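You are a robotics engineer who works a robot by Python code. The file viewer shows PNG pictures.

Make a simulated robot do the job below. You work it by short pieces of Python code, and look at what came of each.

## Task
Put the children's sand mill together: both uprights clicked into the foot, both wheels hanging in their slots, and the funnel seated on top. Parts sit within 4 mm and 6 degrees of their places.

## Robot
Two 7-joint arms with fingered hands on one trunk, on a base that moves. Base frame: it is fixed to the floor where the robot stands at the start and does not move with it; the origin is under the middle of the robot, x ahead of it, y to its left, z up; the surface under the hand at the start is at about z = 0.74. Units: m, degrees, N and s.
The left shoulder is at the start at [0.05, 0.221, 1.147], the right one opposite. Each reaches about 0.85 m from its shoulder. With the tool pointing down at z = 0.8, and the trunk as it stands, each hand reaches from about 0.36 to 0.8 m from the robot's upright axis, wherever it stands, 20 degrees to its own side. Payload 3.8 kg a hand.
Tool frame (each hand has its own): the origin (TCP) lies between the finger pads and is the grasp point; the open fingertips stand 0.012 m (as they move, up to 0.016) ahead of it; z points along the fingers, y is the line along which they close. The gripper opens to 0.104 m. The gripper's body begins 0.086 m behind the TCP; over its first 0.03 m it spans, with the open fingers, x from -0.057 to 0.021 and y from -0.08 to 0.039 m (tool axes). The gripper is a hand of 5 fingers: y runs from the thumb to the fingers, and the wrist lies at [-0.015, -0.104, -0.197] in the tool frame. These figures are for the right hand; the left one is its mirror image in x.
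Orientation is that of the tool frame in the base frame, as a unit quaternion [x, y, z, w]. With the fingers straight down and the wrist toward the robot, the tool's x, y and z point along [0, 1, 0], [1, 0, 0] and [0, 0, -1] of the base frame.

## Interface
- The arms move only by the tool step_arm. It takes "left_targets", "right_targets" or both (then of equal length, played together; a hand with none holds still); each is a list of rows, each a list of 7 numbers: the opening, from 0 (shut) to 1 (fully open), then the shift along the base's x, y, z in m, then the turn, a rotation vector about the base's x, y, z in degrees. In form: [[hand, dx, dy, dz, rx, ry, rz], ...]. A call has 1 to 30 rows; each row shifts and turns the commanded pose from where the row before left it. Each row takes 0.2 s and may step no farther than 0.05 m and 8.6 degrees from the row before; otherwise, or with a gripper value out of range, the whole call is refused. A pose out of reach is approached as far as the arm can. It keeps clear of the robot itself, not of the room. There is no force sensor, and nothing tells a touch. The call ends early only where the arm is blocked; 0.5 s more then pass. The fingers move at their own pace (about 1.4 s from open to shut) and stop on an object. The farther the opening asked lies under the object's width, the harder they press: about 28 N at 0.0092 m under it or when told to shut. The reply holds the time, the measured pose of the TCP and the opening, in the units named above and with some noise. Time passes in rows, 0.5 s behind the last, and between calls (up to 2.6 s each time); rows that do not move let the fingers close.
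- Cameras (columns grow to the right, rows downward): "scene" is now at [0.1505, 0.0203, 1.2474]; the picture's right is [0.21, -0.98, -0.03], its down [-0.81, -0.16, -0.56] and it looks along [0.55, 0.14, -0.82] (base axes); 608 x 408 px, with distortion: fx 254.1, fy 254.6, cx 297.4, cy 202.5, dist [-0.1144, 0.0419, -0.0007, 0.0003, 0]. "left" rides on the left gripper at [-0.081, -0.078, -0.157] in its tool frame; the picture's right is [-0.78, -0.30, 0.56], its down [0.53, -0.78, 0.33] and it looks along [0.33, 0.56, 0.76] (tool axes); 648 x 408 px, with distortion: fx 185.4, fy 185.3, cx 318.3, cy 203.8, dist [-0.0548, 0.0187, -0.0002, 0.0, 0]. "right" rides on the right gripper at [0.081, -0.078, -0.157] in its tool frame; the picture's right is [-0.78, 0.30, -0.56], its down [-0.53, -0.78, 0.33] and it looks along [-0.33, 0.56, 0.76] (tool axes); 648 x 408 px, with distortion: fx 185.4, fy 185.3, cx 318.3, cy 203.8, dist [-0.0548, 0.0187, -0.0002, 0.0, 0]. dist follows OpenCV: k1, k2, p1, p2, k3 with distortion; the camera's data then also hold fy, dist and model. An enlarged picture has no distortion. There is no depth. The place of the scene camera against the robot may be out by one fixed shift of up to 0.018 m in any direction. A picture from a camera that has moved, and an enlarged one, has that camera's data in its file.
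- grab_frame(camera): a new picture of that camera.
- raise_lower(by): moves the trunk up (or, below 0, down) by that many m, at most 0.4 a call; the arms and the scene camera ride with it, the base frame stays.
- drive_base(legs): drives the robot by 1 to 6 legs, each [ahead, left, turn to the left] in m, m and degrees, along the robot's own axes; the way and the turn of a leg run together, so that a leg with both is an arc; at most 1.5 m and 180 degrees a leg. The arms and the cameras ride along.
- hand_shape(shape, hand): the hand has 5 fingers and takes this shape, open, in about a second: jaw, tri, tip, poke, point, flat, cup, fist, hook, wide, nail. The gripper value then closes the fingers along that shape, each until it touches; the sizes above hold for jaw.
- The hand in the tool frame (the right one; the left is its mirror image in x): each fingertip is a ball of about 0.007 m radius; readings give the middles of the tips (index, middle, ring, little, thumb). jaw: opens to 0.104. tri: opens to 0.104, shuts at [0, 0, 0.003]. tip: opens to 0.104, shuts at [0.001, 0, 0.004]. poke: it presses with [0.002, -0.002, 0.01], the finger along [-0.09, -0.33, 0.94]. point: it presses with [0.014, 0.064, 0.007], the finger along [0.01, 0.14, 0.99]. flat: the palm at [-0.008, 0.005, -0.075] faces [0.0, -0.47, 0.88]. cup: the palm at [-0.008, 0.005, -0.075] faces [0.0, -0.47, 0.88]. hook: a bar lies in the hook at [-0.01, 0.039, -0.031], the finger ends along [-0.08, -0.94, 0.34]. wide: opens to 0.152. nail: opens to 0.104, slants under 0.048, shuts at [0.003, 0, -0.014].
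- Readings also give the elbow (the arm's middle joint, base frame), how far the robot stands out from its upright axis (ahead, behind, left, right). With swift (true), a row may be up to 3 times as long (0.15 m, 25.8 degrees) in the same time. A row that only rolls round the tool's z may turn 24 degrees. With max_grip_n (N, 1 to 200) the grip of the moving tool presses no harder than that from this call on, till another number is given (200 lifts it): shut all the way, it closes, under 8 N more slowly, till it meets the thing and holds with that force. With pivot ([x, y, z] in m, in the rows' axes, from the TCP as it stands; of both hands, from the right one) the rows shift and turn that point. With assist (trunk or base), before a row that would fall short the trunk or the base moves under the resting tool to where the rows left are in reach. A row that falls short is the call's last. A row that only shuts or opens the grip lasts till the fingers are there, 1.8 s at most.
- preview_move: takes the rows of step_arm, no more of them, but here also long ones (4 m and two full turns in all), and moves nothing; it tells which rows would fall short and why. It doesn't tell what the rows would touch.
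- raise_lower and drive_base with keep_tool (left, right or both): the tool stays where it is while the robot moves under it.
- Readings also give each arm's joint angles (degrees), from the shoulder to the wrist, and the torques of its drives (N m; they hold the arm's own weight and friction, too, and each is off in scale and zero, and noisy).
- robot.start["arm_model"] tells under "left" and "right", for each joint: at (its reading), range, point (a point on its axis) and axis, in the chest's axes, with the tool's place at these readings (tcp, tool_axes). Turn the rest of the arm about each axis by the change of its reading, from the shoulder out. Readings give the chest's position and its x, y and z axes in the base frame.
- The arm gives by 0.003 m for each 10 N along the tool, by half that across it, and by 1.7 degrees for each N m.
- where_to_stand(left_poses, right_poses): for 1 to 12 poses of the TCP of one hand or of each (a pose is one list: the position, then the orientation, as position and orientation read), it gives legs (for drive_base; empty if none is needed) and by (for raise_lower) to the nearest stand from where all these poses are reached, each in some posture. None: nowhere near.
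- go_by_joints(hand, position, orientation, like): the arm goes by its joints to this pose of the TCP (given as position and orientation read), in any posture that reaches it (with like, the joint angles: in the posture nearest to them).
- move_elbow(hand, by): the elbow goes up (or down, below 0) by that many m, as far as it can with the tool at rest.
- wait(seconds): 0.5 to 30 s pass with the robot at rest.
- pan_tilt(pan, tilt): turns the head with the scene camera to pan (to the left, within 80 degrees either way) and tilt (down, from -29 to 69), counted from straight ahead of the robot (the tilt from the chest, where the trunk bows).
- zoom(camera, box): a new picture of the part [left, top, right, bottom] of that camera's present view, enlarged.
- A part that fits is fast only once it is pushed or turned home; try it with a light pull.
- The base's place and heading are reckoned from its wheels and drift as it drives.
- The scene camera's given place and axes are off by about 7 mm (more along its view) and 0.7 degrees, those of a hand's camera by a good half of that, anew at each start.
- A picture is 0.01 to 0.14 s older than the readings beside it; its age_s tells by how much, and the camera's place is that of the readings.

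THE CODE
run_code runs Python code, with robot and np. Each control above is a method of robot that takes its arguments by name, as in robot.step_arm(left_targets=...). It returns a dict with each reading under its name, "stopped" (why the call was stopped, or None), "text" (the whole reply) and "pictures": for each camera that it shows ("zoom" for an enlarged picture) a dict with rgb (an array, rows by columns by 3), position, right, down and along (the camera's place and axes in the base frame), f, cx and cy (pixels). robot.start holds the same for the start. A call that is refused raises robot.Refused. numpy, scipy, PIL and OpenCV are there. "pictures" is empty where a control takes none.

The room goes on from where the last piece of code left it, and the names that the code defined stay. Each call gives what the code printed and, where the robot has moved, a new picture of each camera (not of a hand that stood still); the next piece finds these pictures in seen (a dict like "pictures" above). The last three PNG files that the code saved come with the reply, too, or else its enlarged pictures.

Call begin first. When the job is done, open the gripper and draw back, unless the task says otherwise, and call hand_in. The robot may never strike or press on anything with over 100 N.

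Request:
begin()

```text
The code runs in /workdir/runs/start0.
time_s: 0.0
left_position: [0.4083, 0.2816, 1.0646]
left_orientation: [0.707, 0.707, 0.001, -0.001]
left_gripper_width: 0.1037
left_shape: jaw
left_fingertips: [[-0.0064, 0.0573, 0.0028], [0.0102, 0.0586, 0.0041], [0.0282, 0.0598, 0.0002], [0.0434, 0.0565, -0.019], [-0.0006, -0.0587, 0.0015]]
left_joint angles: [38.5, 50.8, 5.2, 136.1, 59.0, -115.0, 34.9]
left_joint torques: [7.29, 3.68, 3.57, 0.57, -0.35, 0.53, 0.04]
left_elbow: [0.1693, 0.4485, 1.0062]
right_position: [0.4884, -0.0957, 1.0687]
right_orientation: [0.707, 0.707, -0.001, 0.0]
right_gripper_width: 0.1035
right_shape: jaw
right_fingertips: [[0.0058, 0.0575, 0.0032], [-0.0112, 0.059, 0.0038], [-0.028, 0.059, 0.0006], [-0.0432, 0.0579, -0.0186], [0.0001, -0.0596, 0.0018]]
right_joint angles: [83.4, 37.7, -53.1, 118.2, 54.9, -106.5, 62.0]
right_joint torques: [10.07, 0.69, 5.28, 0.7, -0.67, 0.29, 0.02]
right_elbow: [0.294, -0.3813, 1.1026]
trunk travel left (down, up): [-0.225, 0.231]
robot x, y, heading: [0.001, -0.0023, 0.0]
stands out: [0.564, 0.319, 0.529, 0.454]
chest position: [0.0113, -0.0006, 1.1531]
chest axes: [[0.99, 0.0, -0.1411], [0.0, 1.0, 0.0], [0.1411, 0.0, 0.99]]
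head pan, tilt: [12.1, 47.7]
at 0 s; pictures: scene, right, left
```

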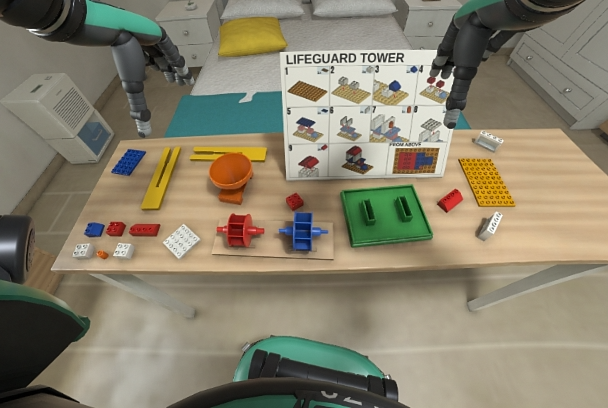

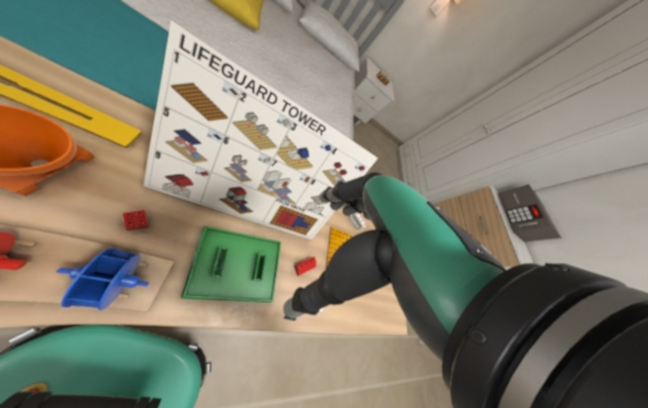

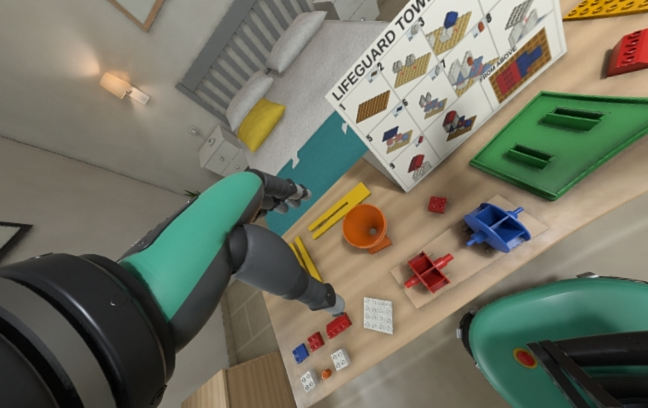

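```python
print(robot.start.keys())
for k,v in robot.start['pictures'].items():
    print(k,{a:b for a,b in v.items() if a!='rgb'})
print(robot.start['arm_model'])
z1=robot.zoom(camera='scene',box=[130,130,280,230])
z2=robot.zoom(camera='scene',box=[205,190,345,280])
z3=robot.zoom(camera='scene',box=[330,170,450,260])
print({a:b for a,b in z1['pictures']['zoom'].items() if a!='rgb'}, z1['pictures']['zoom']['rgb'].shape)
```

```text
dict_keys(['stopped', 'text', 'time_s', 'left_position', 'left_orientation', 'left_gripper_width', 'left_shape', 'left_fingertips', 'left_joint angles', 'left_joint torques', 'left_elbow', 'right_position', 'right_orientation', 'right_gripper_width', 'right_shape', 'right_fingertips', 'right_joint angles', 'right_joint torques', 'right_elbow', 'trunk travel left (down, up)', 'robot x, y, heading', 'stands out', 'chest position', 'chest axes', 'head pan, tilt', 'pictures', 'arm_model'])
scene {'position': array([0.1505, 0.0203, 1.2474]), 'right': array([ 0.208 , -0.9777, -0.0296]), 'down': array([-0.8107, -0.1554, -0.5644]), 'along': array([ 0.5472,  0.1414, -0.825 ]), 'f': 254.1, 'cx': 297.4, 'cy': 202.5, 'fy': 254.6, 'dist': array([-0.1144,  0.0419, -0.0007,  0.0003,  0.    ]), 'model': 'radial', 'age_s': 0.087}
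right {'position': array([ 0.4084, -0.0136,  1.2265]), 'right': array([ 0.2958, -0.7766,  0.5563]), 'down': array([-0.7758, -0.5351, -0.3344]), 'along': array([ 0.5573, -0.3327, -0.7607]), 'f': 185.4, 'cx': 318.3, 'cy': 203.8, 'fy': 185.3, 'dist': array([-0.0548,  0.0187, -0.0002,  0.    ,  0.    ]), 'model': 'radial', 'age_s': 0.085}
left {'position': array([0.3318, 0.199 , 1.2213]), 'right': array([-0.2977, -0.7754, -0.5569]), 'down': array([-0.7776,  0.5354, -0.3298]), 'along': array([ 0.5538,  0.3349, -0.7623]), 'f': 185.4, 'cx': 318.3, 'cy': 203.8, 'fy': 185.3, 'dist': array([-0.0548,  0.0187, -0.0002,  0.    ,  0.    ]), 'model': 'radial', 'age_s': 0.069}
{'left': {'at': [38.52, 50.82, 5.25, 136.05, 59.01, -114.95, 34.86], 'range': [[-66.0, 170.0], [-23.0, 147.0], [-147.0, 147.0], [2.0, 144.0], [-164.0, 164.0], [-115.0, 115.0], [-172.0, 172.0]], 'point': [[0.0397, 0.152, 0.0002], [0.0397, 0.221, 0.0002], [0.0742, 0.289, -0.0431], [0.1763, 0.4491, -0.1241], [0.2239, 0.4119, -0.0333], [0.2744, 0.2964, 0.1507], [0.3134, 0.2964, 0.1119]], 'axis': [[0.0, -1.0, 0.0], [0.7823, 0.0, 0.6229], [-0.3935, -0.7752, 0.4941], [0.5524, -0.629, -0.5469], [-0.2266, 0.5181, -0.8248], [-0.4033, -0.8207, -0.4047], [-0.7082, -0.0002, 0.706]], 'slides': [False, False, False, False, False, False, False], 'tcp': [0.4056, 0.2814, -0.0299], 'tool_axes': [[-0.0004, 1.0, -0.0001], [0.99, 0.0004, 0.1407], [0.1407, -0.0001, -0.9901]]}, 'right': {'at': [83.44, 37.74, -53.06, 118.25, 54.92, -106.53, 62.0], 'range': [[-66.0, 170.0], [-23.0, 147.0], [-147.0, 147.0], [2.0, 144.0], [-164.0, 164.0], [-115.0, 115.0], [-172.0, 172.0]], 'point': [[0.0397, -0.1521, 0.0002], [0.0397, -0.2212, 0.0002], [0.1085, -0.2748, -0.0077], [0.2855, -0.3812, -0.0101], [0.326, -0.2994, 0.0497], [0.352, -0.1107, 0.1655],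 [0.3909, -0.1107, 0.1267]], 'axis': [[0.0, -1.0, 0.0], [-0.1139, 0.0, -0.9935], [0.7857, -0.612, -0.0901], [-0.2743, -0.4753, 0.836], [0.1166, 0.8465, 0.5195], [0.6234, -0.4696, 0.6252], [0.708, -0.0003, -0.7062]], 'slides': [False, False, False, False, False, False, False], 'tcp': [0.4831, -0.0957, -0.0151], 'tool_axes': [[0.0002, 1.0, -0.0002], [0.9901, -0.0002, 0.1404], [0.1404, -0.0002, -0.9901]]}}
{'position': array([0.1505, 0.0203, 1.2474]), 'right': array([ 0.208 , -0.9777, -0.0296]), 'down': array([-0.8107, -0.1554, -0.5644]), 'along': array([ 0.5472,  0.1414, -0.825 ]), 'f': 971.0, 'cx': 674.5, 'cy': 295.2, 'age_s': 0.087} (410, 608, 3)
at 0 s; pictures: 002_zoom.png, 003_zoom.png, 004_zoom.png
```

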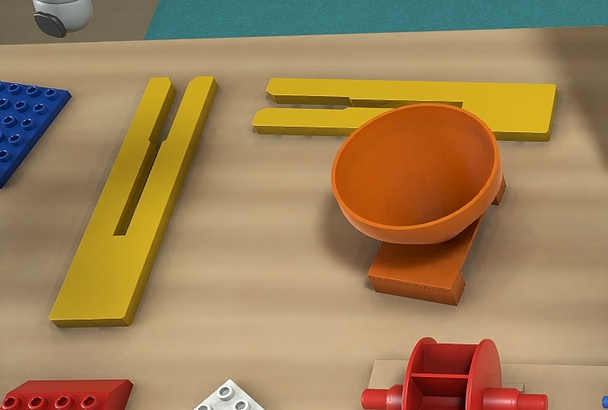

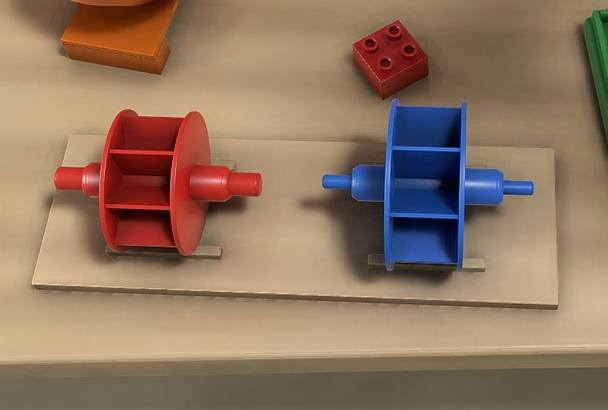

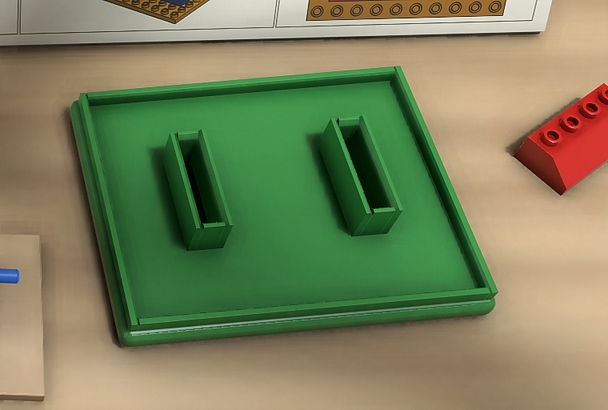

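```python
import cv2, numpy as np
from PIL import Image, ImageDraw
from scipy.spatial.transform import Rotation as Rot
np.set_printoptions(precision=4,suppress=True,linewidth=160)
def ray(p,u,v):
    if 'dist' in p and p['dist'] is not None:
        K=np.array([[p['f'],0,p['cx']],[0,p.get('fy',p['f']),p['cy']],[0,0,1.]])
        x,y=cv2.undistortPointsIter(np.array([[[u,v]]],float),K,np.array(p['dist'],float),None,None,(3,100,1e-9))[0,0]
    else:
        x=(u-p['cx'])/p['f']; y=(v-p['cy'])/p['f']
    d=x*np.array(p['right'])+y*np.array(p['down'])+np.array(p['along'])
    return np.array(p['position'],float),d/np.linalg.norm(d)
def onz(p,u,v,z):
    o,d=ray(p,u,v); return o+d*(z-o[2])/d[2]
def proj(p,X):
    X=np.atleast_2d(np.array(X,float))-np.array(p['position'])
    c=np.stack([X@np.array(p['right']),X@np.array(p['down']),X@np.array(p['along'])],1)
    x=c[:,0]/c[:,2];y=c[:,1]/c[:,2]
    if 'dist' in p:
        k1,k2,p1,p2,k3=p['dist'];r2=x*x+y*y
        g=1+k1*r2+k2*r2*r2+k3*r2**3
        x,y=x*g+2*p1*x*y+p2*(r2+2*x*x), y*g+p1*(r2+2*y*y)+2*p2*x*y
    return np.stack([x*p['f']+p['cx'],y*p.get('fy',p['f'])+p['cy']],1)
def tri(obs):
    A=np.zeros((3,3));b=np.zeros(3);rs=[]
    for p,u,v in obs:
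        o,d=ray(p,u,v);M=np.eye(3)-np.outer(d,d);A+=M;b+=M@o;rs.append((o,M))
    X=np.linalg.solve(A,b)
    return X,[round(float(np.linalg.norm(M@(X-o))),4) for o,M in rs]
def zoom(cam,box):
    return robot.zoom(camera=cam,box=[int(round(b)) for b in box])['pictures']['zoom']
def save(p,name,s=1):
    im=Image.fromarray(p['rgb'] if isinstance(p,dict) else p)
    if s!=1: im=im.resize((int(im.width*s),int(im.height*s)),Image.LANCZOS)
    im.save(name)
Z1=z1['pictures']['zoom'];Z2=z2['pictures']['zoom'];Z3=z3['pictures']['zoom']
for n,p,pts,z in [('upA',Z1,[(50,320),(130,320),(215,77),(150,78)],0.748),('upB',Z1,[(550,134),(557,85),(268,79),(252,125)],0.748),('foot',Z3,[(122,345),(495,310)],0.74),('sock',Z3,[(186,227),(232,224),(208,131),(168,134),(360,211),(402,208),(368,117),(330,120)],0.77),('wheel',Z2,[(55,178),(262,184),(323,181),(533,188)],0.78)]:
    print(n,[onz(p,u,v,z) for u,v in pts])
a=zoom('scene',[195,140,275,210]); b=zoom('left',[330,190,410,270]); c=zoom('right',[0,80,130,210])
```

```text
upA [array([0.3896, 0.4867, 0.748 ]), array([0.3993, 0.4365, 0.748 ]), array([0.6111, 0.4867, 0.748 ]), array([0.6012, 0.5354, 0.748 ])]
upB [array([0.6002, 0.2211, 0.748 ]), array([0.6487, 0.2298, 0.748 ]), array([0.6162, 0.4458, 0.748 ]), array([0.5698, 0.4363, 0.748 ])]
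foot [array([ 0.3941, -0.0318,  0.74  ]), array([ 0.4486, -0.2098,  0.74  ])]
sock [array([ 0.4486, -0.0537,  0.77  ]), array([ 0.4547, -0.0757,  0.77  ]), array([ 0.509 , -0.0615,  0.77  ]), array([ 0.5032, -0.0413,  0.77  ]), array([ 0.4741, -0.1368,  0.77  ]), array([ 0.4798, -0.157 ,  0.77  ]), array([ 0.5335, -0.1424,  0.77  ]), array([ 0.5279, -0.1231,  0.77  ])]
wheel [array([0.3607, 0.2549, 0.78  ]), array([0.3773, 0.1531, 0.78  ]), array([0.3847, 0.1241, 0.78  ]), array([0.4006, 0.0231, 0.78  ])]
at 0 s; pictures: 005_zoom.png, 006_zoom.png, 007_zoom.png
```

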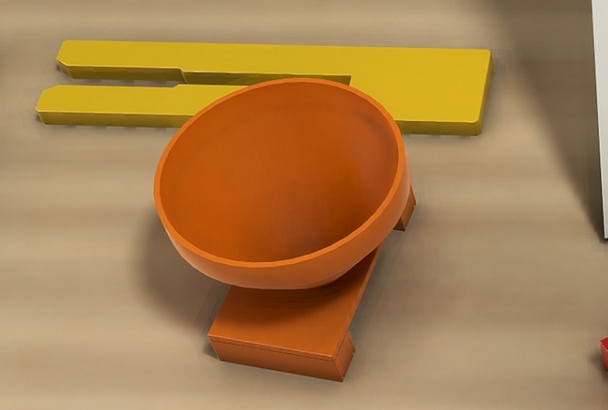

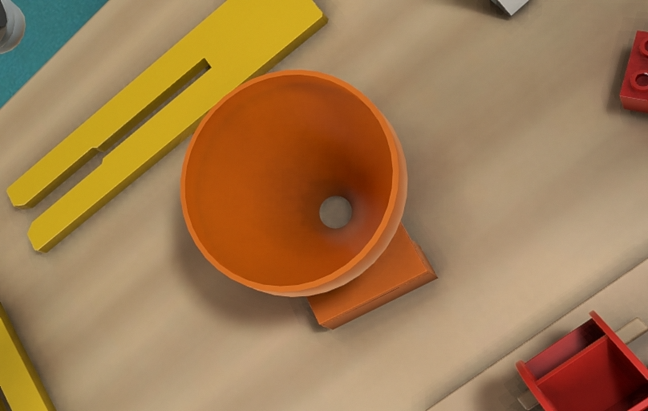

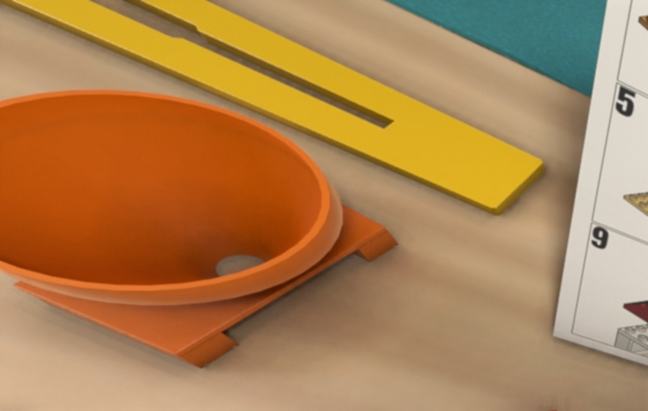

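```python
F1,F2,F3=a,b,c
S_s=zoom('scene',[355,185,425,232]); S_l=zoom('left',[495,95,620,175]); S_r=zoom('right',[195,235,280,290])
```

```text
at 0 s; pictures: 008_zoom.png, 009_zoom.png, 010_zoom.png
```

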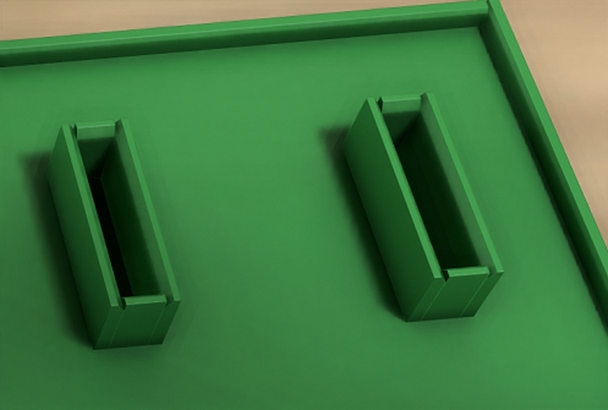

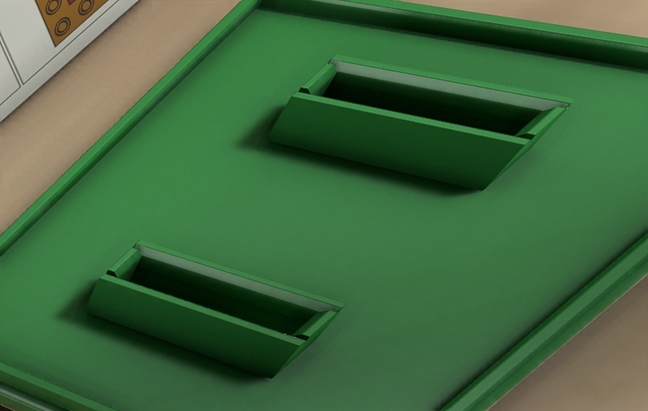

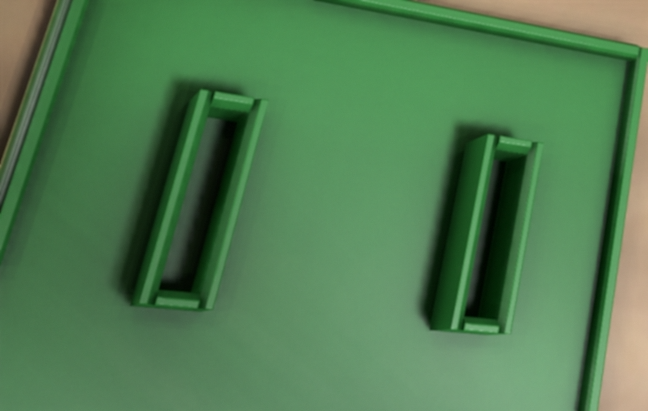

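```python
sc=[(110,306),(181,301),(127,119),(62,124),(434,278),(504,272),(431,93),(366,98)]
lc=[(305,343),(345,306),(135,241),(103,276),(530,142),(573,102),(334,57),(294,95)]
rc=[(139,303),(213,308),(268,100),(200,90),(451,329),(510,333),(543,143),(487,135)]
for s,l,r in zip(sc,lc,rc):
    print(tri([(S_s,*s),(S_l,*l),(S_r,*r)]), tri([(S_l,*l),(S_r,*r)]))
print('upB')
print(tri([(F1,481,122),(F2,327,18),(F3,497,208)]))
print(tri([(F1,351,75),(F2,204,58),(F3,394,121)]))
ST={'last':robot.start}
CMD={h:[np.array(robot.start[h+'_position']),Rot.from_quat(robot.start[h+'_orientation']),1.0] for h in('left','right')}
def pose(h,r=None):
    r=r or ST['last']; return np.array(r[h+'_position']),Rot.from_quat(r[h+'_orientation'])
def sync(h):
    p,R=pose(h);CMD[h][0]=p;CMD[h][1]=R
def upd(r):
    ST['last']=r
    if r.get('stopped'): print('STOPPED:',r['stopped'])
    return r
def rows_to(h,p=None,R=None,g=None,step=0.04,astep=7.5,start=None):
    p0,R0,g0=start or CMD[h]
    p=p0 if p is None else np.array(p,float); R=R0 if R is None else R; g=g0 if g is None else g
    d=p-p0; rv=(R*R0.inv()).as_rotvec(degrees=True)
    n=max(1,int(np.ceil(max(np.linalg.norm(d)/step,np.linalg.norm(rv)/astep)-1e-9)))
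    return [[float(g)]+[float(x) for x in d/n]+[float(x) for x in rv/n] for _ in range(n)],[p,R,g]
def mv(h,p=None,R=None,g=None,step=0.04,astep=7.5,hold=0,show=True,**kw):
    rows,new=rows_to(h,p,R,g,step,astep)
    rows+=[[float(new[2]),0,0,0,0,0,0]]*hold
    for i in range(0,len(rows),30):
        r=upd(robot.step_arm(**{h+'_targets':rows[i:i+30]},**kw))
        if r.get('stopped'):
            sync(h);CMD[h][2]=new[2];print(r['text']);return r
    CMD[h]=new
    if show: rep(h)
    return r
def rep(h):
    p,R=pose(h);r=ST['last']
    print(h,'p',p,'err mm',np.round((p-CMD[h][0])*1000,1),'rot err',np.round((R*CMD[h][1].inv()).as_rotvec(degrees=True),2),'w',r[h+'_gripper_width'],'q',r[h+'_joint angles'],'t',r['time_s'])
def frame(x=None,y=None,z=None):
    n=lambda v:np.array(v,float)/np.linalg.norm(v)
    if x is None: z=n(z);x=n(np.cross(y,z));y=np.cross(z,x)
    elif y is None: z=n(z);y=n(np.cross(z,x));x=np.cross(y,z)
    else: x=n(x);z=n(np.cross(x,y));y=np.cross(z,x)
    return Rot.from_matrix(np.stack([x,y,z],1))
def prev(h,poses):
    st=list(CMD[h]);rows=[]
    for p,R in poses:
        rr,st=rows_to(h,p,R,None,step=10,astep=1000,start=st);rows+=rr
    r=robot.preview_move(**{h+'_targets':rows});print(r['text']);return r
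def dirz(deg): return np.array([np.cos(np.radians(deg)),np.sin(np.radians(deg)),0])
UP=np.array([0,0,1.])
Rh=frame(x=UP,y=dirz(14))
Rg=frame(y=dirz(10),z=-UP)
prev('right',[([0.61,0.33,0.9],Rg),([0.61,0.33,0.75],Rg),([0.61,0.33,0.9],Rg),([0.48,-0.05,0.95],Rh),([0.48,-0.05,0.85],Rh)])
prev('right',[([0.48,-0.05,0.95],Rh),([0.48,-0.05,0.85],Rh),([0.5,-0.14,0.85],Rh)])
```

```text
(array([ 0.438 , -0.0498,  0.7853]), [0.006, 0.0032, 0.0041]) (array([ 0.437 , -0.0455,  0.7886]), [0.0018, 0.0018])
(array([ 0.444 , -0.0675,  0.7823]), [0.0062, 0.0034, 0.004]) (array([ 0.4431, -0.0636,  0.7839]), [0.0018, 0.0018])
(array([ 0.5011, -0.0513,  0.7794]), [0.0067, 0.0038, 0.005]) (array([ 0.4992, -0.0462,  0.7842]), [0.0024, 0.0024])
(array([ 0.4942, -0.0337,  0.7827]), [0.007, 0.0034, 0.0051]) (array([ 0.4923, -0.0284,  0.7885]), [0.0019, 0.0019])
(array([ 0.4627, -0.131 ,  0.7842]), [0.004, 0.0023, 0.0031]) (array([ 0.4618, -0.1269,  0.7879]), [0.0016, 0.0016])
(array([ 0.4689, -0.1489,  0.7817]), [0.0041, 0.0025, 0.0029]) (array([ 0.468 , -0.1457,  0.7833]), [0.0016, 0.0016])
(array([ 0.5255, -0.1331,  0.7793]), [0.0043, 0.0024, 0.0035]) (array([ 0.5236, -0.1284,  0.7841]), [0.0016, 0.0016])
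(array([ 0.5193, -0.1151,  0.7814]), [0.0047, 0.0026, 0.004]) (array([ 0.5171, -0.1097,  0.7876]), [0.0017, 0.0017])
upB
(array([0.595 , 0.234 , 0.7554]), [0.0144, 0.0074, 0.0075])
(array([0.6113, 0.3034, 0.7597]), [0.0149, 0.0089, 0.0073])
right hand would fall short: row 1, 2, 3, 4 (row 1: joint 2 at its end (1 is at the shoulder); short by 0.11 m and 2.0 degrees; another posture of the arm reaches the last pose; with assist the robot looks for a place from which the rows are in reach)
right fingertips at the last pose, as now bent (base frame): [[0.534, -0.033, 0.856], [0.535, -0.032, 0.839], [0.536, -0.036, 0.822], [0.539, -0.055, 0.807], [0.421, -0.062, 0.851]]
every row is in reach
right fingertips at the last pose, as now bent (base frame): [[0.554, -0.123, 0.856], [0.555, -0.122, 0.839], [0.556, -0.126, 0.822], [0.559, -0.145, 0.807], [0.441, -0.152, 0.851]]
at 0 s; pictures: scene
```

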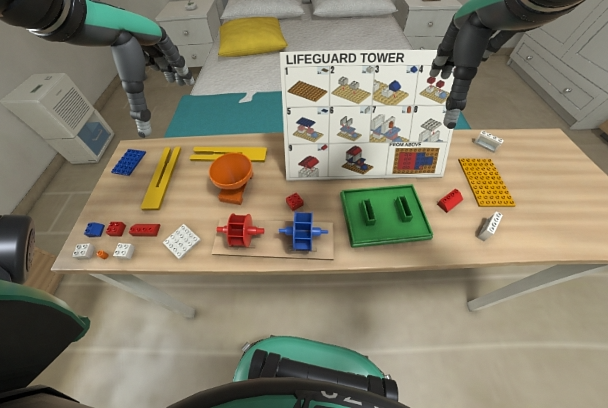

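```python
import time,os
print(cv2.__version__, hasattr(cv2,'SIFT_create'), os.cpu_count())
P0=robot.start['pictures']
print('TL',tri([(P0['scene'],279,52),(P0['right'],171,21),(P0['left'],325,96)]))
print('BL',tri([(P0['scene'],287,180),(P0['right'],143,186),(P0['left'],406,192)]))
print('BR',tri([(P0['scene'],443,176),(P0['right'],311,239),(P0['left'],567,52)]))
print('TR',tri([(P0['scene'],452,50),(P0['right'],377,156)]))
for n,(u,v) in dict(fl=(52,269),fr=(560,262),br=(595,129),bl=(122,139)).items(): print(n,onz(P0['scene'],u,v,0.745))
t=time.time(); z=zoom('left',[216,136,432,272]); print(time.time()-t, {k:v for k,v in z.items() if k!='rgb'})
r=robot.wait(seconds=0.5); print(r['text'])
ps=[]
for i in range(6):
    r=robot.grab_frame(camera='left'); p=r['pictures']['left']; print(p['position'],p['along'],r.get('left_position'),r.get('left_orientation'),r.get('time_s'))
```

```text
4.12.0 True 2
TL (array([0.6832, 0.1911, 1.0085]), [0.0128, 0.007, 0.0073])
BL (array([0.5419, 0.1592, 0.752 ]), [0.0136, 0.0084, 0.0082])
BR (array([ 0.6342, -0.2461,  0.7471]), [0.0036, 0.0033, 0.0004])
TR (array([ 0.766 , -0.1904,  1.0092]), [0.0125, 0.0125])
fl [0.2026 0.6106 0.745 ]
fr [ 0.4384 -0.4778  0.745 ]
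br [ 0.926  -0.7431  0.745 ]
bl [0.6175 0.7074 0.745 ]
1.0464110374450684 {'position': array([0.3318, 0.199 , 1.2213]), 'right': array([-0.2977, -0.7754, -0.5569]), 'down': array([-0.7776,  0.5354, -0.3298]), 'along': array([ 0.5538,  0.3349, -0.7623]), 'f': 543.5, 'cx': 306.4, 'cy': 204.5, 'age_s': 0.069}
time_s: 0.5
left_position: [0.4082, 0.2816, 1.0647]
left_orientation: [0.707, 0.707, 0.001, -0.001]
left_gripper_width: 0.1037
left_shape: jaw
left_fingertips: [[-0.0064, 0.0573, 0.0028], [0.0102, 0.0586, 0.0041], [0.0282, 0.0598, 0.0002], [0.0434, 0.0565, -0.019], [-0.0006, -0.0587, 0.0015]]
left_joint angles: [38.5, 50.8, 5.3, 136.1, 59.0, -115.0, 34.9]
left_joint torques: [7.05, 3.87, 3.69, 0.68, -0.37, 0.56, 0.0]
left_elbow: [0.1693, 0.4485, 1.0062]
right_position: [0.4884, -0.0958, 1.0687]
right_orientation: [0.707, 0.707, -0.001, 0.0]
right_gripper_width: 0.1035
right_shape: jaw
right_fingertips: [[0.0058, 0.0575, 0.0032], [-0.0112, 0.059, 0.0038], [-0.028, 0.059, 0.0006], [-0.0432, 0.0579, -0.0186], [0.0001, -0.0596, 0.0018]]
right_joint angles: [83.4, 37.7, -53.1, 118.3, 54.9, -106.5, 62.0]
right_joint torques: [10.06, 0.84, 5.24, 0.63, -0.68, 0.31, 0.01]
right_elbow: [0.294, -0.3813, 1.1026]
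trunk travel left (down, up): [-0.225, 0.231]
robot x, y, heading: [0.001, -0.0023, 0.0]
stands out: [0.564, 0.319, 0.529, 0.454]
chest position: [0.0113, -0.0006, 1.1531]
chest axes: [[0.99, 0.0, -0.1411], [0.0, 1.0, 0.0], [0.1411, 0.0, 0.99]]
head pan, tilt: [12.1, 47.7]
[0.3318 0.199  1.2213] [ 0.5539  0.335  -0.7622] None None None
[0.3318 0.199  1.2213] [ 0.5539  0.335  -0.7622] None None None
[0.3318 0.199  1.2213] [ 0.5539  0.335  -0.7622] None None None
[0.3318 0.199  1.2213] [ 0.5539  0.335  -0.7622] None None None
[0.3318 0.199  1.2213] [ 0.5539  0.335  -0.7622] None None None
[0.3318 0.199  1.2213] [ 0.5539  0.335  -0.7622] None None None
at 1 s; pictures: scene, 014_zoom.png
```

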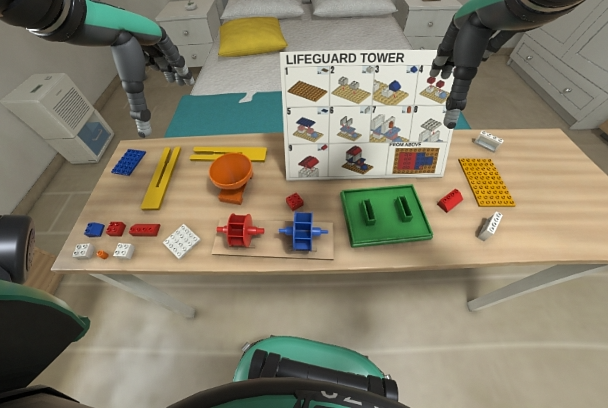

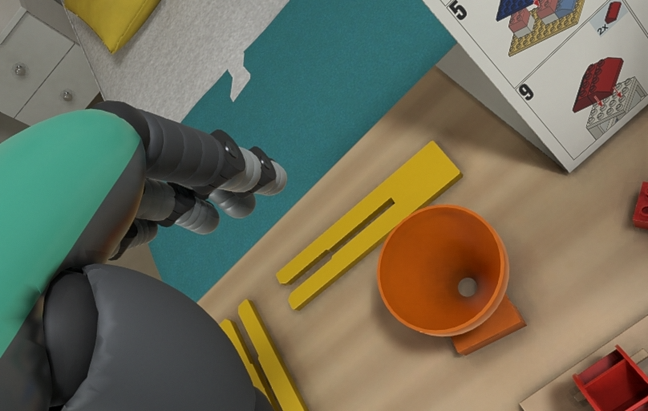

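```python
CARD=np.array([[0.6832,0.1911,1.0085],[0.766,-0.1904,1.0092],[0.634,-0.246,0.747],[0.542,0.159,0.75]])
VIEWS=[]
def boxof(p,pts,pad=4):
    uv=proj(p,pts);H,W=p['rgb'].shape[:2]
    l,t=np.maximum(uv.min(0)-pad,0);r,b=np.minimum(uv.max(0)+pad,[W,H])
    return [l,t,r,b]
def grab(cam): return robot.grab_frame(camera=cam)['pictures'][cam]
def quad(c,n=5):
    return np.array([(1-a)*((1-b)*c[0]+b*c[1])+a*((1-b)*c[3]+b*c[2]) for a in np.linspace(0,1,n) for b in np.linspace(0,1,n)])
def calview(cam):
    p=grab(cam);tiles=[]
    mt=(CARD[0]+CARD[1])/2;mb=(CARD[2]+CARD[3])/2
    for c in ([CARD[0],mt,mb,CARD[3]],[mt,CARD[1],CARD[2],mb]):
        bx=boxof(p,quad(np.array(c)))
        if bx[2]-bx[0]>20 and bx[3]-bx[1]>20: tiles.append(zoom(cam,bx))
    VIEWS.append(dict(cam=cam,full=p,tiles=tiles,st={k:v for k,v in ST['last'].items() if k!='pictures'}))
    return p
for c in('scene','left','right'): calview(c)
R0=frame(y=[1,0,0],z=-UP)
Rz=lambda d:Rot.from_euler('z',d,degrees=True);Rx=lambda d:Rot.from_euler('x',d,degrees=True);Ry=lambda d:Rot.from_euler('y',d,degrees=True)
RP=[([0.48,-0.15,1.02],Rz(45)*R0),([0.45,-0.15,1.0],Rz(14)*Rx(50)*R0),([0.45,-0.15,1.0],Rz(14)*Rx(90)*R0),([0.45,-0.1,1.05],Rz(14)*Ry(-40)*R0),([0.45,-0.25,1.02],Rz(-10)*R0)]
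LP=[([0.48,0.25,1.02],Rz(-45)*R0),([0.45,0.2,1.0],Rz(0)*Rx(-50)*R0),([0.45,0.2,1.0],Rz(0)*Rx(-90)*R0),([0.45,0.2,1.05],Rz(-10)*Ry(-40)*R0),([0.45,0.3,1.02],Rz(10)*R0)]
_=prev('right',RP);_=prev('left',LP)
```

```text
right hand would fall short: row 4, 5 (row 4: joint 4 at its end (1 is at the shoulder); short by 0.023 m and 32.0 degrees; another posture of the arm reaches the last pose; with assist the robot looks for a place from which the rows are in reach)
right fingertips at the last pose, as now bent (base frame): [[0.507, -0.254, 1.018], [0.505, -0.271, 1.017], [0.502, -0.288, 1.021], [0.498, -0.302, 1.039], [0.391, -0.24, 1.018]]
left hand would fall short: row 4, 5 (row 4: joint 4 at its end (1 is at the shoulder); short by 0.016 m and 31.0 degrees; another posture of the arm reaches the last pose; with assist the robot looks for a place from which the rows are in reach)
left fingertips at the last pose, as now bent (base frame): [[0.508, 0.304, 1.018], [0.506, 0.321, 1.017], [0.504, 0.338, 1.021], [0.499, 0.352, 1.04], [0.392, 0.29, 1.019]]
at 1 s; pictures: scene, 028_zoom.png, 030_zoom.png, 031_zoom.png
```

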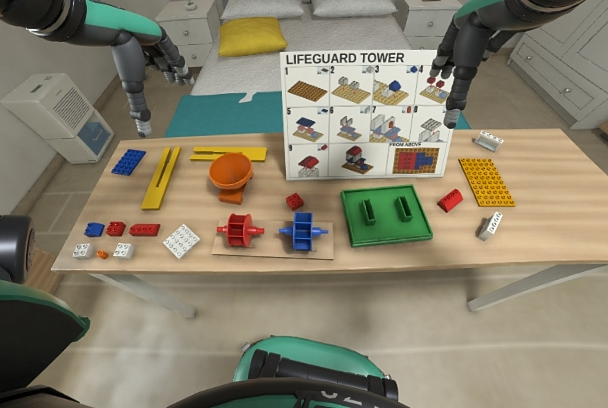

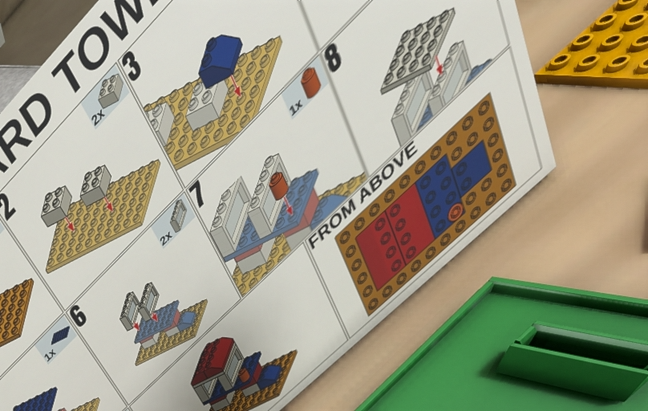

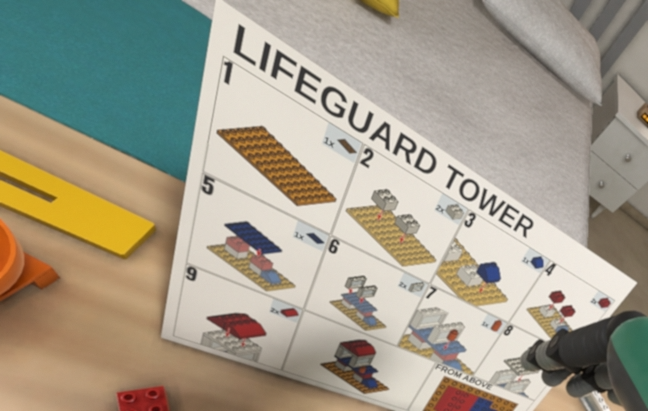

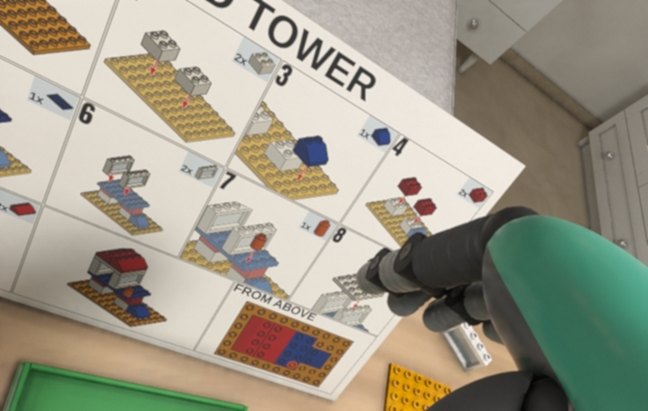

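```python
for i,(p,R) in enumerate(RP[:3]):
    r=mv('right',p,R,hold=2)
    if r.get('stopped'): break
    pp=calview('right'); save(pp,f'cr{i}.png')
    print(r['chest position'])
```

```text
right p [ 0.4797 -0.1499  1.0204] err mm [-0.3  0.1  0.4] rot err [ 0.41  0.08 -0.03] w 0.1035 q [67.2, 56.3, -41.9, 117.8, 79.5, -79.5, 7.6] t 2.4
[0.0113, -0.0006, 1.1531]
right p [ 0.4497 -0.1491  1.0001] err mm [-0.3  0.9  0.1] rot err [ 0.21 -0.29 -0.07] w 0.1035 q [35.8, 78.4, -29.1, 121.5, 110.9, -41.4, 27.4] t 4.8
[0.0114, -0.0007, 1.1528]
right p [ 0.4496 -0.15    1.0001] err mm [-0.4  0.   0.1] rot err [-0.05 -0.06 -0.16] w 0.1035 q [8.8, 57.5, -10.4, 109.3, 143.8, -45.2, 3.6] t 6.4
[0.0111, -0.0007, 1.1534]
at 6 s; pictures: scene, right, cr0.png, cr1.png, cr2.png
```

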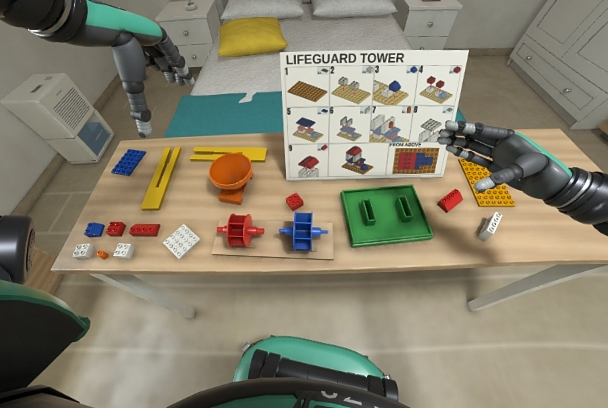

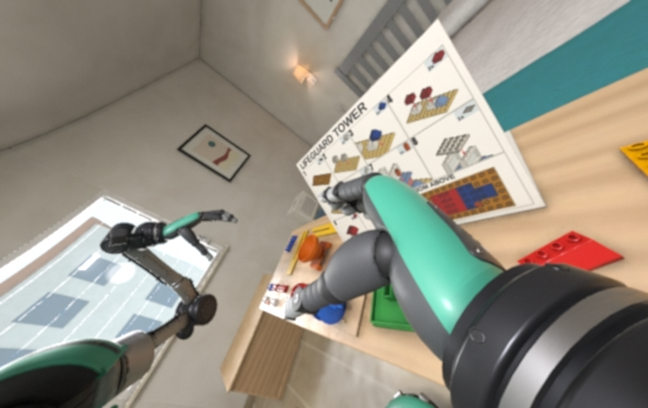

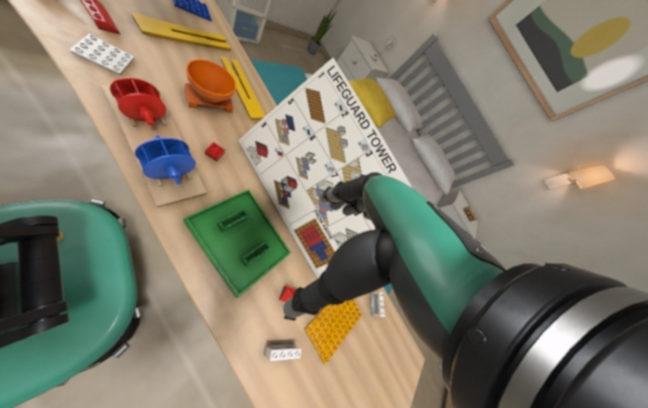

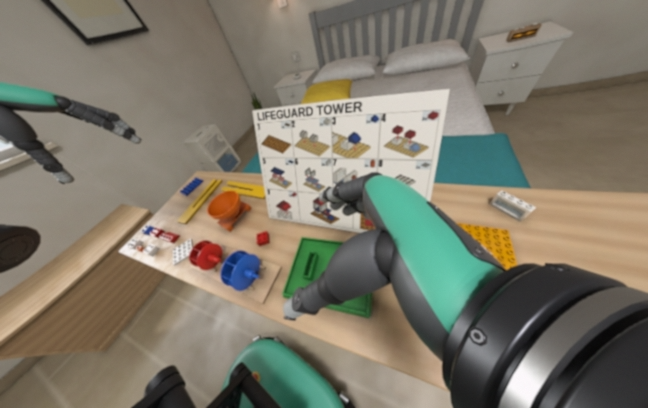

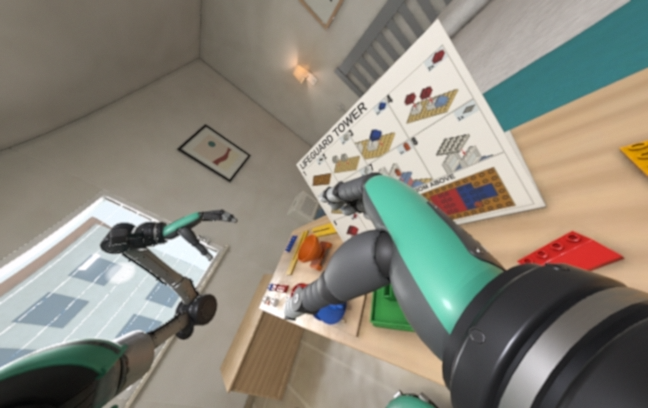

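```python
for i,(p,R) in enumerate([([0.5,-0.12,1.02],Rz(14)*Ry(-25)*Rx(25)*R0),([0.46,-0.12,0.95],Rz(-5)*R0),([0.46,-0.32,1.0],Rz(14)*Rx(35)*R0)]):
    r=mv('right',p,R,hold=2)
    if r.get('stopped'): break
    pp=calview('right')
calview('scene')
for i,(p,R) in enumerate([([0.48,0.25,1.02],Rz(-40)*R0),([0.45,0.18,1.0],Rx(-45)*R0),([0.43,0.12,1.0],Rx(-85)*R0),([0.47,0.1,1.02],Ry(-20)*Rx(-25)*R0),([0.46,0.1,0.98],Rz(15)*R0)]):
    r=mv('left',p,R,hold=2)
    if r.get('stopped'): break
    pp=calview('left'); save(pp,f'cl{i}.png')
```

```text
right p [ 0.4992 -0.1224  1.02  ] err mm [-0.8 -2.4  0. ] rot err [-0.08 -0.22  0.19] w 0.1035 q [41.8, 68.8, -32.6, 131.1, 56.1, -40.2, 48.5] t 9.1
right p [ 0.4595 -0.1225  0.9488] err mm [-0.5 -2.5 -1.2] rot err [ 0.15 -0.33  0.06] w 0.1035 q [60.9, 45.1, -52.2, 130.2, 38.4, -101.5, 67.1] t 10.9
right p [ 0.4626 -0.3191  0.9998] err mm [ 2.6  0.9 -0.2] rot err [ 0.   -0.16  0.  ] w 0.1035 q [35.8, 95.8, -30.2, 106.2, 131.5, -50.3, -3.6] t 12.8
left p [0.4818 0.2489 1.0206] err mm [ 1.8 -1.1  0.6] rot err [-0.21 -0.1  -0.2 ] w 0.1037 q [43.8, 52.7, -9.4, 115.4, 75.6, -92.4, -4.6] t 14.8
left p [0.4505 0.1804 1.0006] err mm [0.5 0.4 0.6] rot err [-0.33 -0.41  0.08] w 0.1037 q [12.4, 40.0, 11.2, 130.5, 70.4, -76.5, 43.7] t 16.8
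left p [0.4302 0.119  1.001 ] err mm [ 0.2 -1.   1. ] rot err [-0.41 -0.22 -0.12] w 0.1037 q [-2.9, 15.9, 12.8, 128.2, 86.8, -60.2, 33.7] t 18.5
left p [0.4705 0.0994 1.02  ] err mm [ 0.5 -0.6  0. ] rot err [-0.5   0.11  0.15] w 0.1037 q [26.2, 33.6, -14.8, 141.1, 29.8, -79.8, 49.1] t 20.8
left p [0.4601 0.0999 0.9791] err mm [ 0.1 -0.1 -0.9] rot err [0.07 0.09 0.11] w 0.1037 q [65.2, 34.5, -52.1, 126.2, 35.3, -115.3, 74.7] t 22.6
at 23 s; pictures: scene, right, left, cl2.png, cl3.png, cl4.png
```

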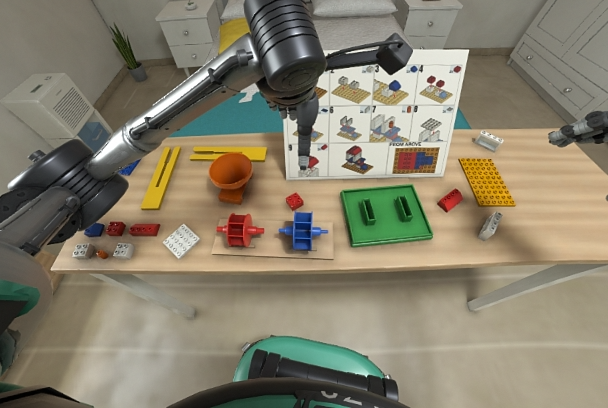

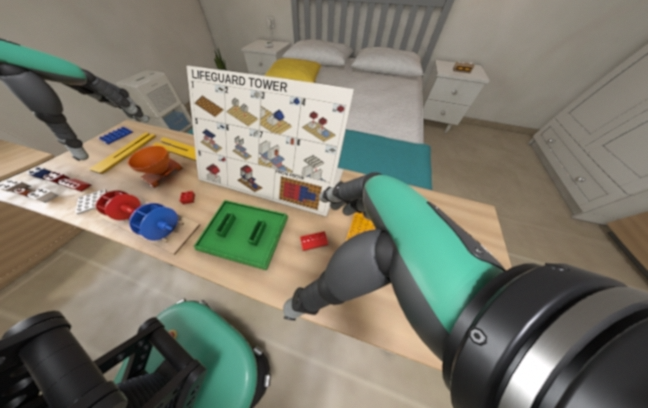

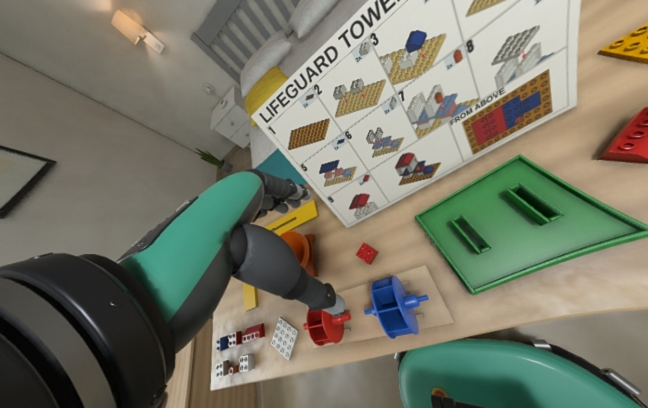

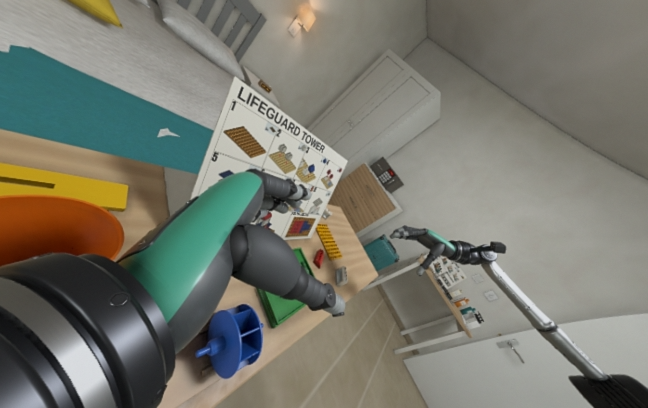

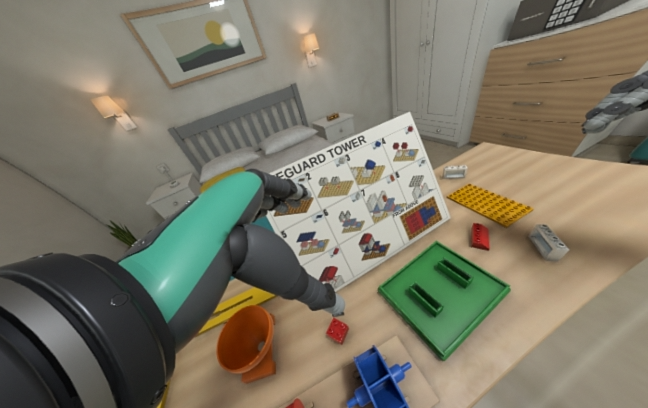

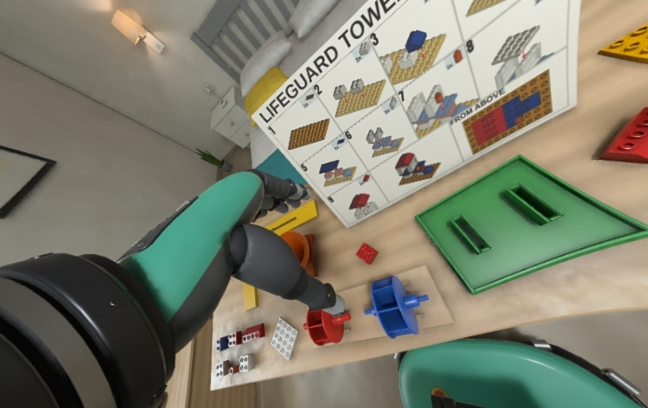

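```python
from scipy.optimize import least_squares
def rect(p,O,ex,ey,W,H,res):
    g=np.stack(np.meshgrid(np.arange(W),np.arange(H)),-1).reshape(-1,2)*res
    X=O+g[:,:1]*ex+g[:,1:]*ey
    uv=proj(p,X).astype(np.float32).reshape(H,W,2)
    im=cv2.remap(p['rgb'],uv[...,0],uv[...,1],cv2.INTER_CUBIC)
    h,w=p['rgb'].shape[:2]
    m=(uv[...,0]>2)&(uv[...,0]<w-3)&(uv[...,1]>2)&(uv[...,1]<h-3)
    return im,m
def fix(p,c):
    # c: rotvec (cam axes, rad), shift (cam axes)
    q=dict(p);M=np.stack([p['right'],p['down'],p['along']],1);U,_,Vt=np.linalg.svd(M);M=U@Vt
    q['position']=np.array(p['position'])+M@c[3:6]
    M2=M@Rot.from_rotvec(c[:3]).as_matrix()
    q['right'],q['down'],q['along']=M2.T
    return q
CAL={c:np.zeros(6) for c in('scene','left','right')}
def cardobs(O,ex,ey,search):
    res=0.0005;W=900;H=680
    refv=[v for v in VIEWS if v['cam']=='scene'][1]
    ref=np.zeros((H,W),np.float32)
    for t in refv['tiles']:
        im,m=rect(fix(t,CAL['scene']),O,ex,ey,W,H,res);ref[m]=cv2.cvtColor(im,cv2.COLOR_RGB2GRAY)[m]
    mask=np.zeros((H,W),np.uint8);mask[60:-70,60:-70]=255
    pts=cv2.goodFeaturesToTrack(cv2.GaussianBlur(ref,(0,0),1.5),150,0.03,28,mask=mask,blockSize=15)[:,0].astype(int)
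    obs=[];r=22
    for vi,v in enumerate(VIEWS):
        got=set()
        for t in v['tiles']:
            ft=fix(t,CAL[v['cam']])
            im,m=rect(ft,O,ex,ey,W,H,res);g=cv2.cvtColor(im,cv2.COLOR_RGB2GRAY).astype(np.float32)
            g=cv2.GaussianBlur(g,(0,0),1.0);rb=cv2.GaussianBlur(ref,(0,0),1.0)
            for k,(x,y) in enumerate(pts):
                if k in got: continue
                x0,y0=max(0,x-r-search),max(0,y-r-search)
                S=g[y0:y+r+search+1,x0:x+r+search+1];T=rb[y-r:y+r+1,x-r:x+r+1]
                c=cv2.matchTemplate(S,T,cv2.TM_CCOEFF_NORMED);_,mx,_,(i,j)=cv2.minMaxLoc(c)
                if mx<0.85 or i in(0,c.shape[1]-1) or j in (0,c.shape[0]-1): continue
                if not m[y0+j:y0+j+2*r+1,x0+i:x0+i+2*r+1].all(): continue
                di=0.5*(c[j,i-1]-c[j,i+1])/(c[j,i-1]-2*c[j,i]+c[j,i+1]);dj=0.5*(c[j-1,i]-c[j+1,i])/(c[j-1,i]-2*c[j,i]+c[j+1,i])
                X=O+(x0+i+di+r)*res*ex+(y0+j+dj+r)*res*ey
                u,vv=proj(ft,X)[0]
                obs.append((vi,k,(u-t['cx'])/t['f'],(vv-t['cy'])/t['f']));got.add(k)
    return pts*res,np.array(obs)
def solve(O,ex,ey,pts,obs):
    cams=['scene','left','right'];vi=obs[:,0].astype(int);k=obs[:,1].astype(int)
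    B=np.stack([ex,ey,np.cross(ex,ey)],1)
    def unpack(x):
        Bn=B@Rot.from_rotvec(x[18:21]).as_matrix()
        a=pts[:,0]*(1+x[24])+pts[:,1]*x[26]+x[27]*pts[:,0]**2+x[28]*pts[:,0]*pts[:,1];b=pts[:,1]*(1+x[25])+x[27]*pts[:,0]*pts[:,1]+x[28]*pts[:,1]**2
        return O+x[21:24]+a[:,None]*Bn[:,0]+b[:,None]*Bn[:,1],Bn
    def f(x):
        X,_=unpack(x);out=np.zeros((len(obs),2))
        for i,v in enumerate(VIEWS):
            s=vi==i
            if not s.any(): continue
            ci=cams.index(v['cam']);q=fix(v['tiles'][0],x[6*ci:6*ci+6]);D=X[k[s]]-q['position']
            z=D@q['along'];pr=np.stack([D@q['right']/z,D@q['down']/z],1)
            out[s]=(pr-obs[s,2:])*(z*z/np.linalg.norm(D,axis=1))[:,None]*1000
        return out.ravel()
    x0=np.r_[CAL['scene'],CAL['left'],CAL['right'],np.zeros(11)]
    s=least_squares(f,x0,loss='soft_l1',f_scale=0.3,x_scale=0.01)
    e=f(s.x).reshape(-1,2)
    for i,v in enumerate(VIEWS):
        m=vi==i
        if m.any(): print(i,v['cam'],m.sum(),'med',np.median(np.linalg.norm(e[m],axis=1)).round(2),'mean',np.median(e[m],0).round(2))
    for ci,c in enumerate(cams): CAL[c]=s.x[6*ci:6*ci+6];print(c,np.degrees(CAL[c][:3]),CAL[c][3:]*1000)
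    _,Bn=unpack(s.x);print(s.x[18:])
    return O+s.x[21:24],Bn[:,0],Bn[:,1]
ex=CARD[1]-CARD[0]+CARD[2]-CARD[3];ex/=np.linalg.norm(ex);ey=CARD[3]-CARD[0]+CARD[2]-CARD[1];ey-=ex*(ex@ey);ey/=np.linalg.norm(ey)
O=CARD[0]-0.015*ex-0.015*ey
for s in(60,12,6):
    pts,obs=cardobs(O,ex,ey,s);O,ex,ey=solve(O,ex,ey,pts,obs);print()
```

```text
0 scene 144 med 0.11 mean [-0.09 -0.03]
1 left 123 med 0.55 mean [-0.39 -0.39]
2 right 141 med 0.66 mean [0.48 0.28]
3 right 112 med 0.89 mean [0.12 0.34]
4 right 120 med 0.55 mean [ 0.36 -0.28]
5 right 101 med 0.59 mean [0.22 0.05]
6 right 109 med 1.36 mean [-1.31  0.08]
7 right 125 med 0.64 mean [-0.53  0.23]
8 right 149 med 0.8 mean [-0.08 -0.73]
9 scene 150 med 0.1 mean [0.07 0.05]
10 left 147 med 0.28 mean [0.1  0.01]
11 left 143 med 0.19 mean [-0.06  0.08]
12 left 102 med 0.44 mean [ 0.11 -0.36]
13 left 133 med 0.24 mean [0.16 0.09]
14 left 129 med 0.82 mean [-0.08  0.61]
scene [-0.5794  0.1093 -0.1297] [-11.4907 -10.0789 -12.2434]
left [ 0.2907  0.296  -0.4002] [ 4.7525 -0.5976  9.5936]
right [0.2872 0.433  0.1134] [ 0.5234 -1.9686  9.946 ]
[-0.0223  0.0033 -0.0022  0.0133  0.0164  0.0033  0.0322  0.0337  0.003  -0.0063 -0.0234]

0 scene 146 med 0.11 mean [-0.09 -0.03]
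1 left 127 med 0.53 mean [-0.39 -0.35]
2 right 143 med 0.65 mean [0.55 0.24]
3 right 112 med 0.81 mean [0.11 0.31]
4 right 117 med 0.52 mean [ 0.34 -0.28]
5 right 103 med 0.51 mean [0.2  0.06]
6 right 112 med 1.35 mean [-1.33  0.07]
7 right 126 med 0.6 mean [-0.49  0.23]
8 right 149 med 0.79 mean [-0.05 -0.73]
9 scene 150 med 0.1 mean [0.08 0.05]
10 left 145 med 0.27 mean [0.1  0.01]
11 left 143 med 0.17 mean [-0.04  0.08]
12 left 102 med 0.43 mean [ 0.1  -0.39]
13 left 133 med 0.22 mean [0.14 0.09]
14 left 130 med 0.8 mean [-0.11  0.61]
scene [-0.5862  0.1318 -0.1217] [-11.7695 -10.2022 -12.2184]
left [ 0.2887  0.3037 -0.4055] [ 4.7041 -0.6554  9.6008]
right [0.3015 0.4323 0.1228] [ 0.4914 -1.879   9.9163]
[-0.0003 -0.0004  0.0004 -0.      0.0001  0.0002  0.0011  0.0011  0.0014 -0.0008 -0.0031]

0 scene 146 med 0.11 mean [-0.09 -0.03]
1 left 128 med 0.52 mean [-0.4  -0.33]
2 right 144 med 0.65 mean [0.57 0.25]
3 right 112 med 0.84 mean [0.11 0.32]
4 right 118 med 0.51 mean [ 0.35 -0.27]
5 right 102 med 0.51 mean [0.19 0.04]
6 right 112 med 1.35 mean [-1.33  0.07]
7 right 126 med 0.59 mean [-0.5   0.21]
8 right 150 med 0.8 mean [-0.05 -0.74]
9 scene 150 med 0.1 mean [0.08 0.05]
10 left 147 med 0.27 mean [0.1  0.01]
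11 left 143 med 0.16 mean [-0.04  0.07]
12 left 102 med 0.46 mean [ 0.1  -0.42]
13 left 133 med 0.22 mean [0.15 0.08]
14 left 130 med 0.79 mean [-0.1   0.62]
scene [-0.5773  0.1331 -0.1249] [-11.7859 -10.1088 -12.1909]
left [ 0.2941  0.3113 -0.4074] [ 4.6346 -0.6184  9.6446]
right [0.3039 0.431  0.1256] [ 0.497  -1.8658  9.9541]
[-0.      0.0001  0.0006  0.0001  0.0002  0.0001  0.0019  0.0016  0.0017 -0.0026 -0.0033]
at 23 s; pictures: none, as the robot has not moved
```

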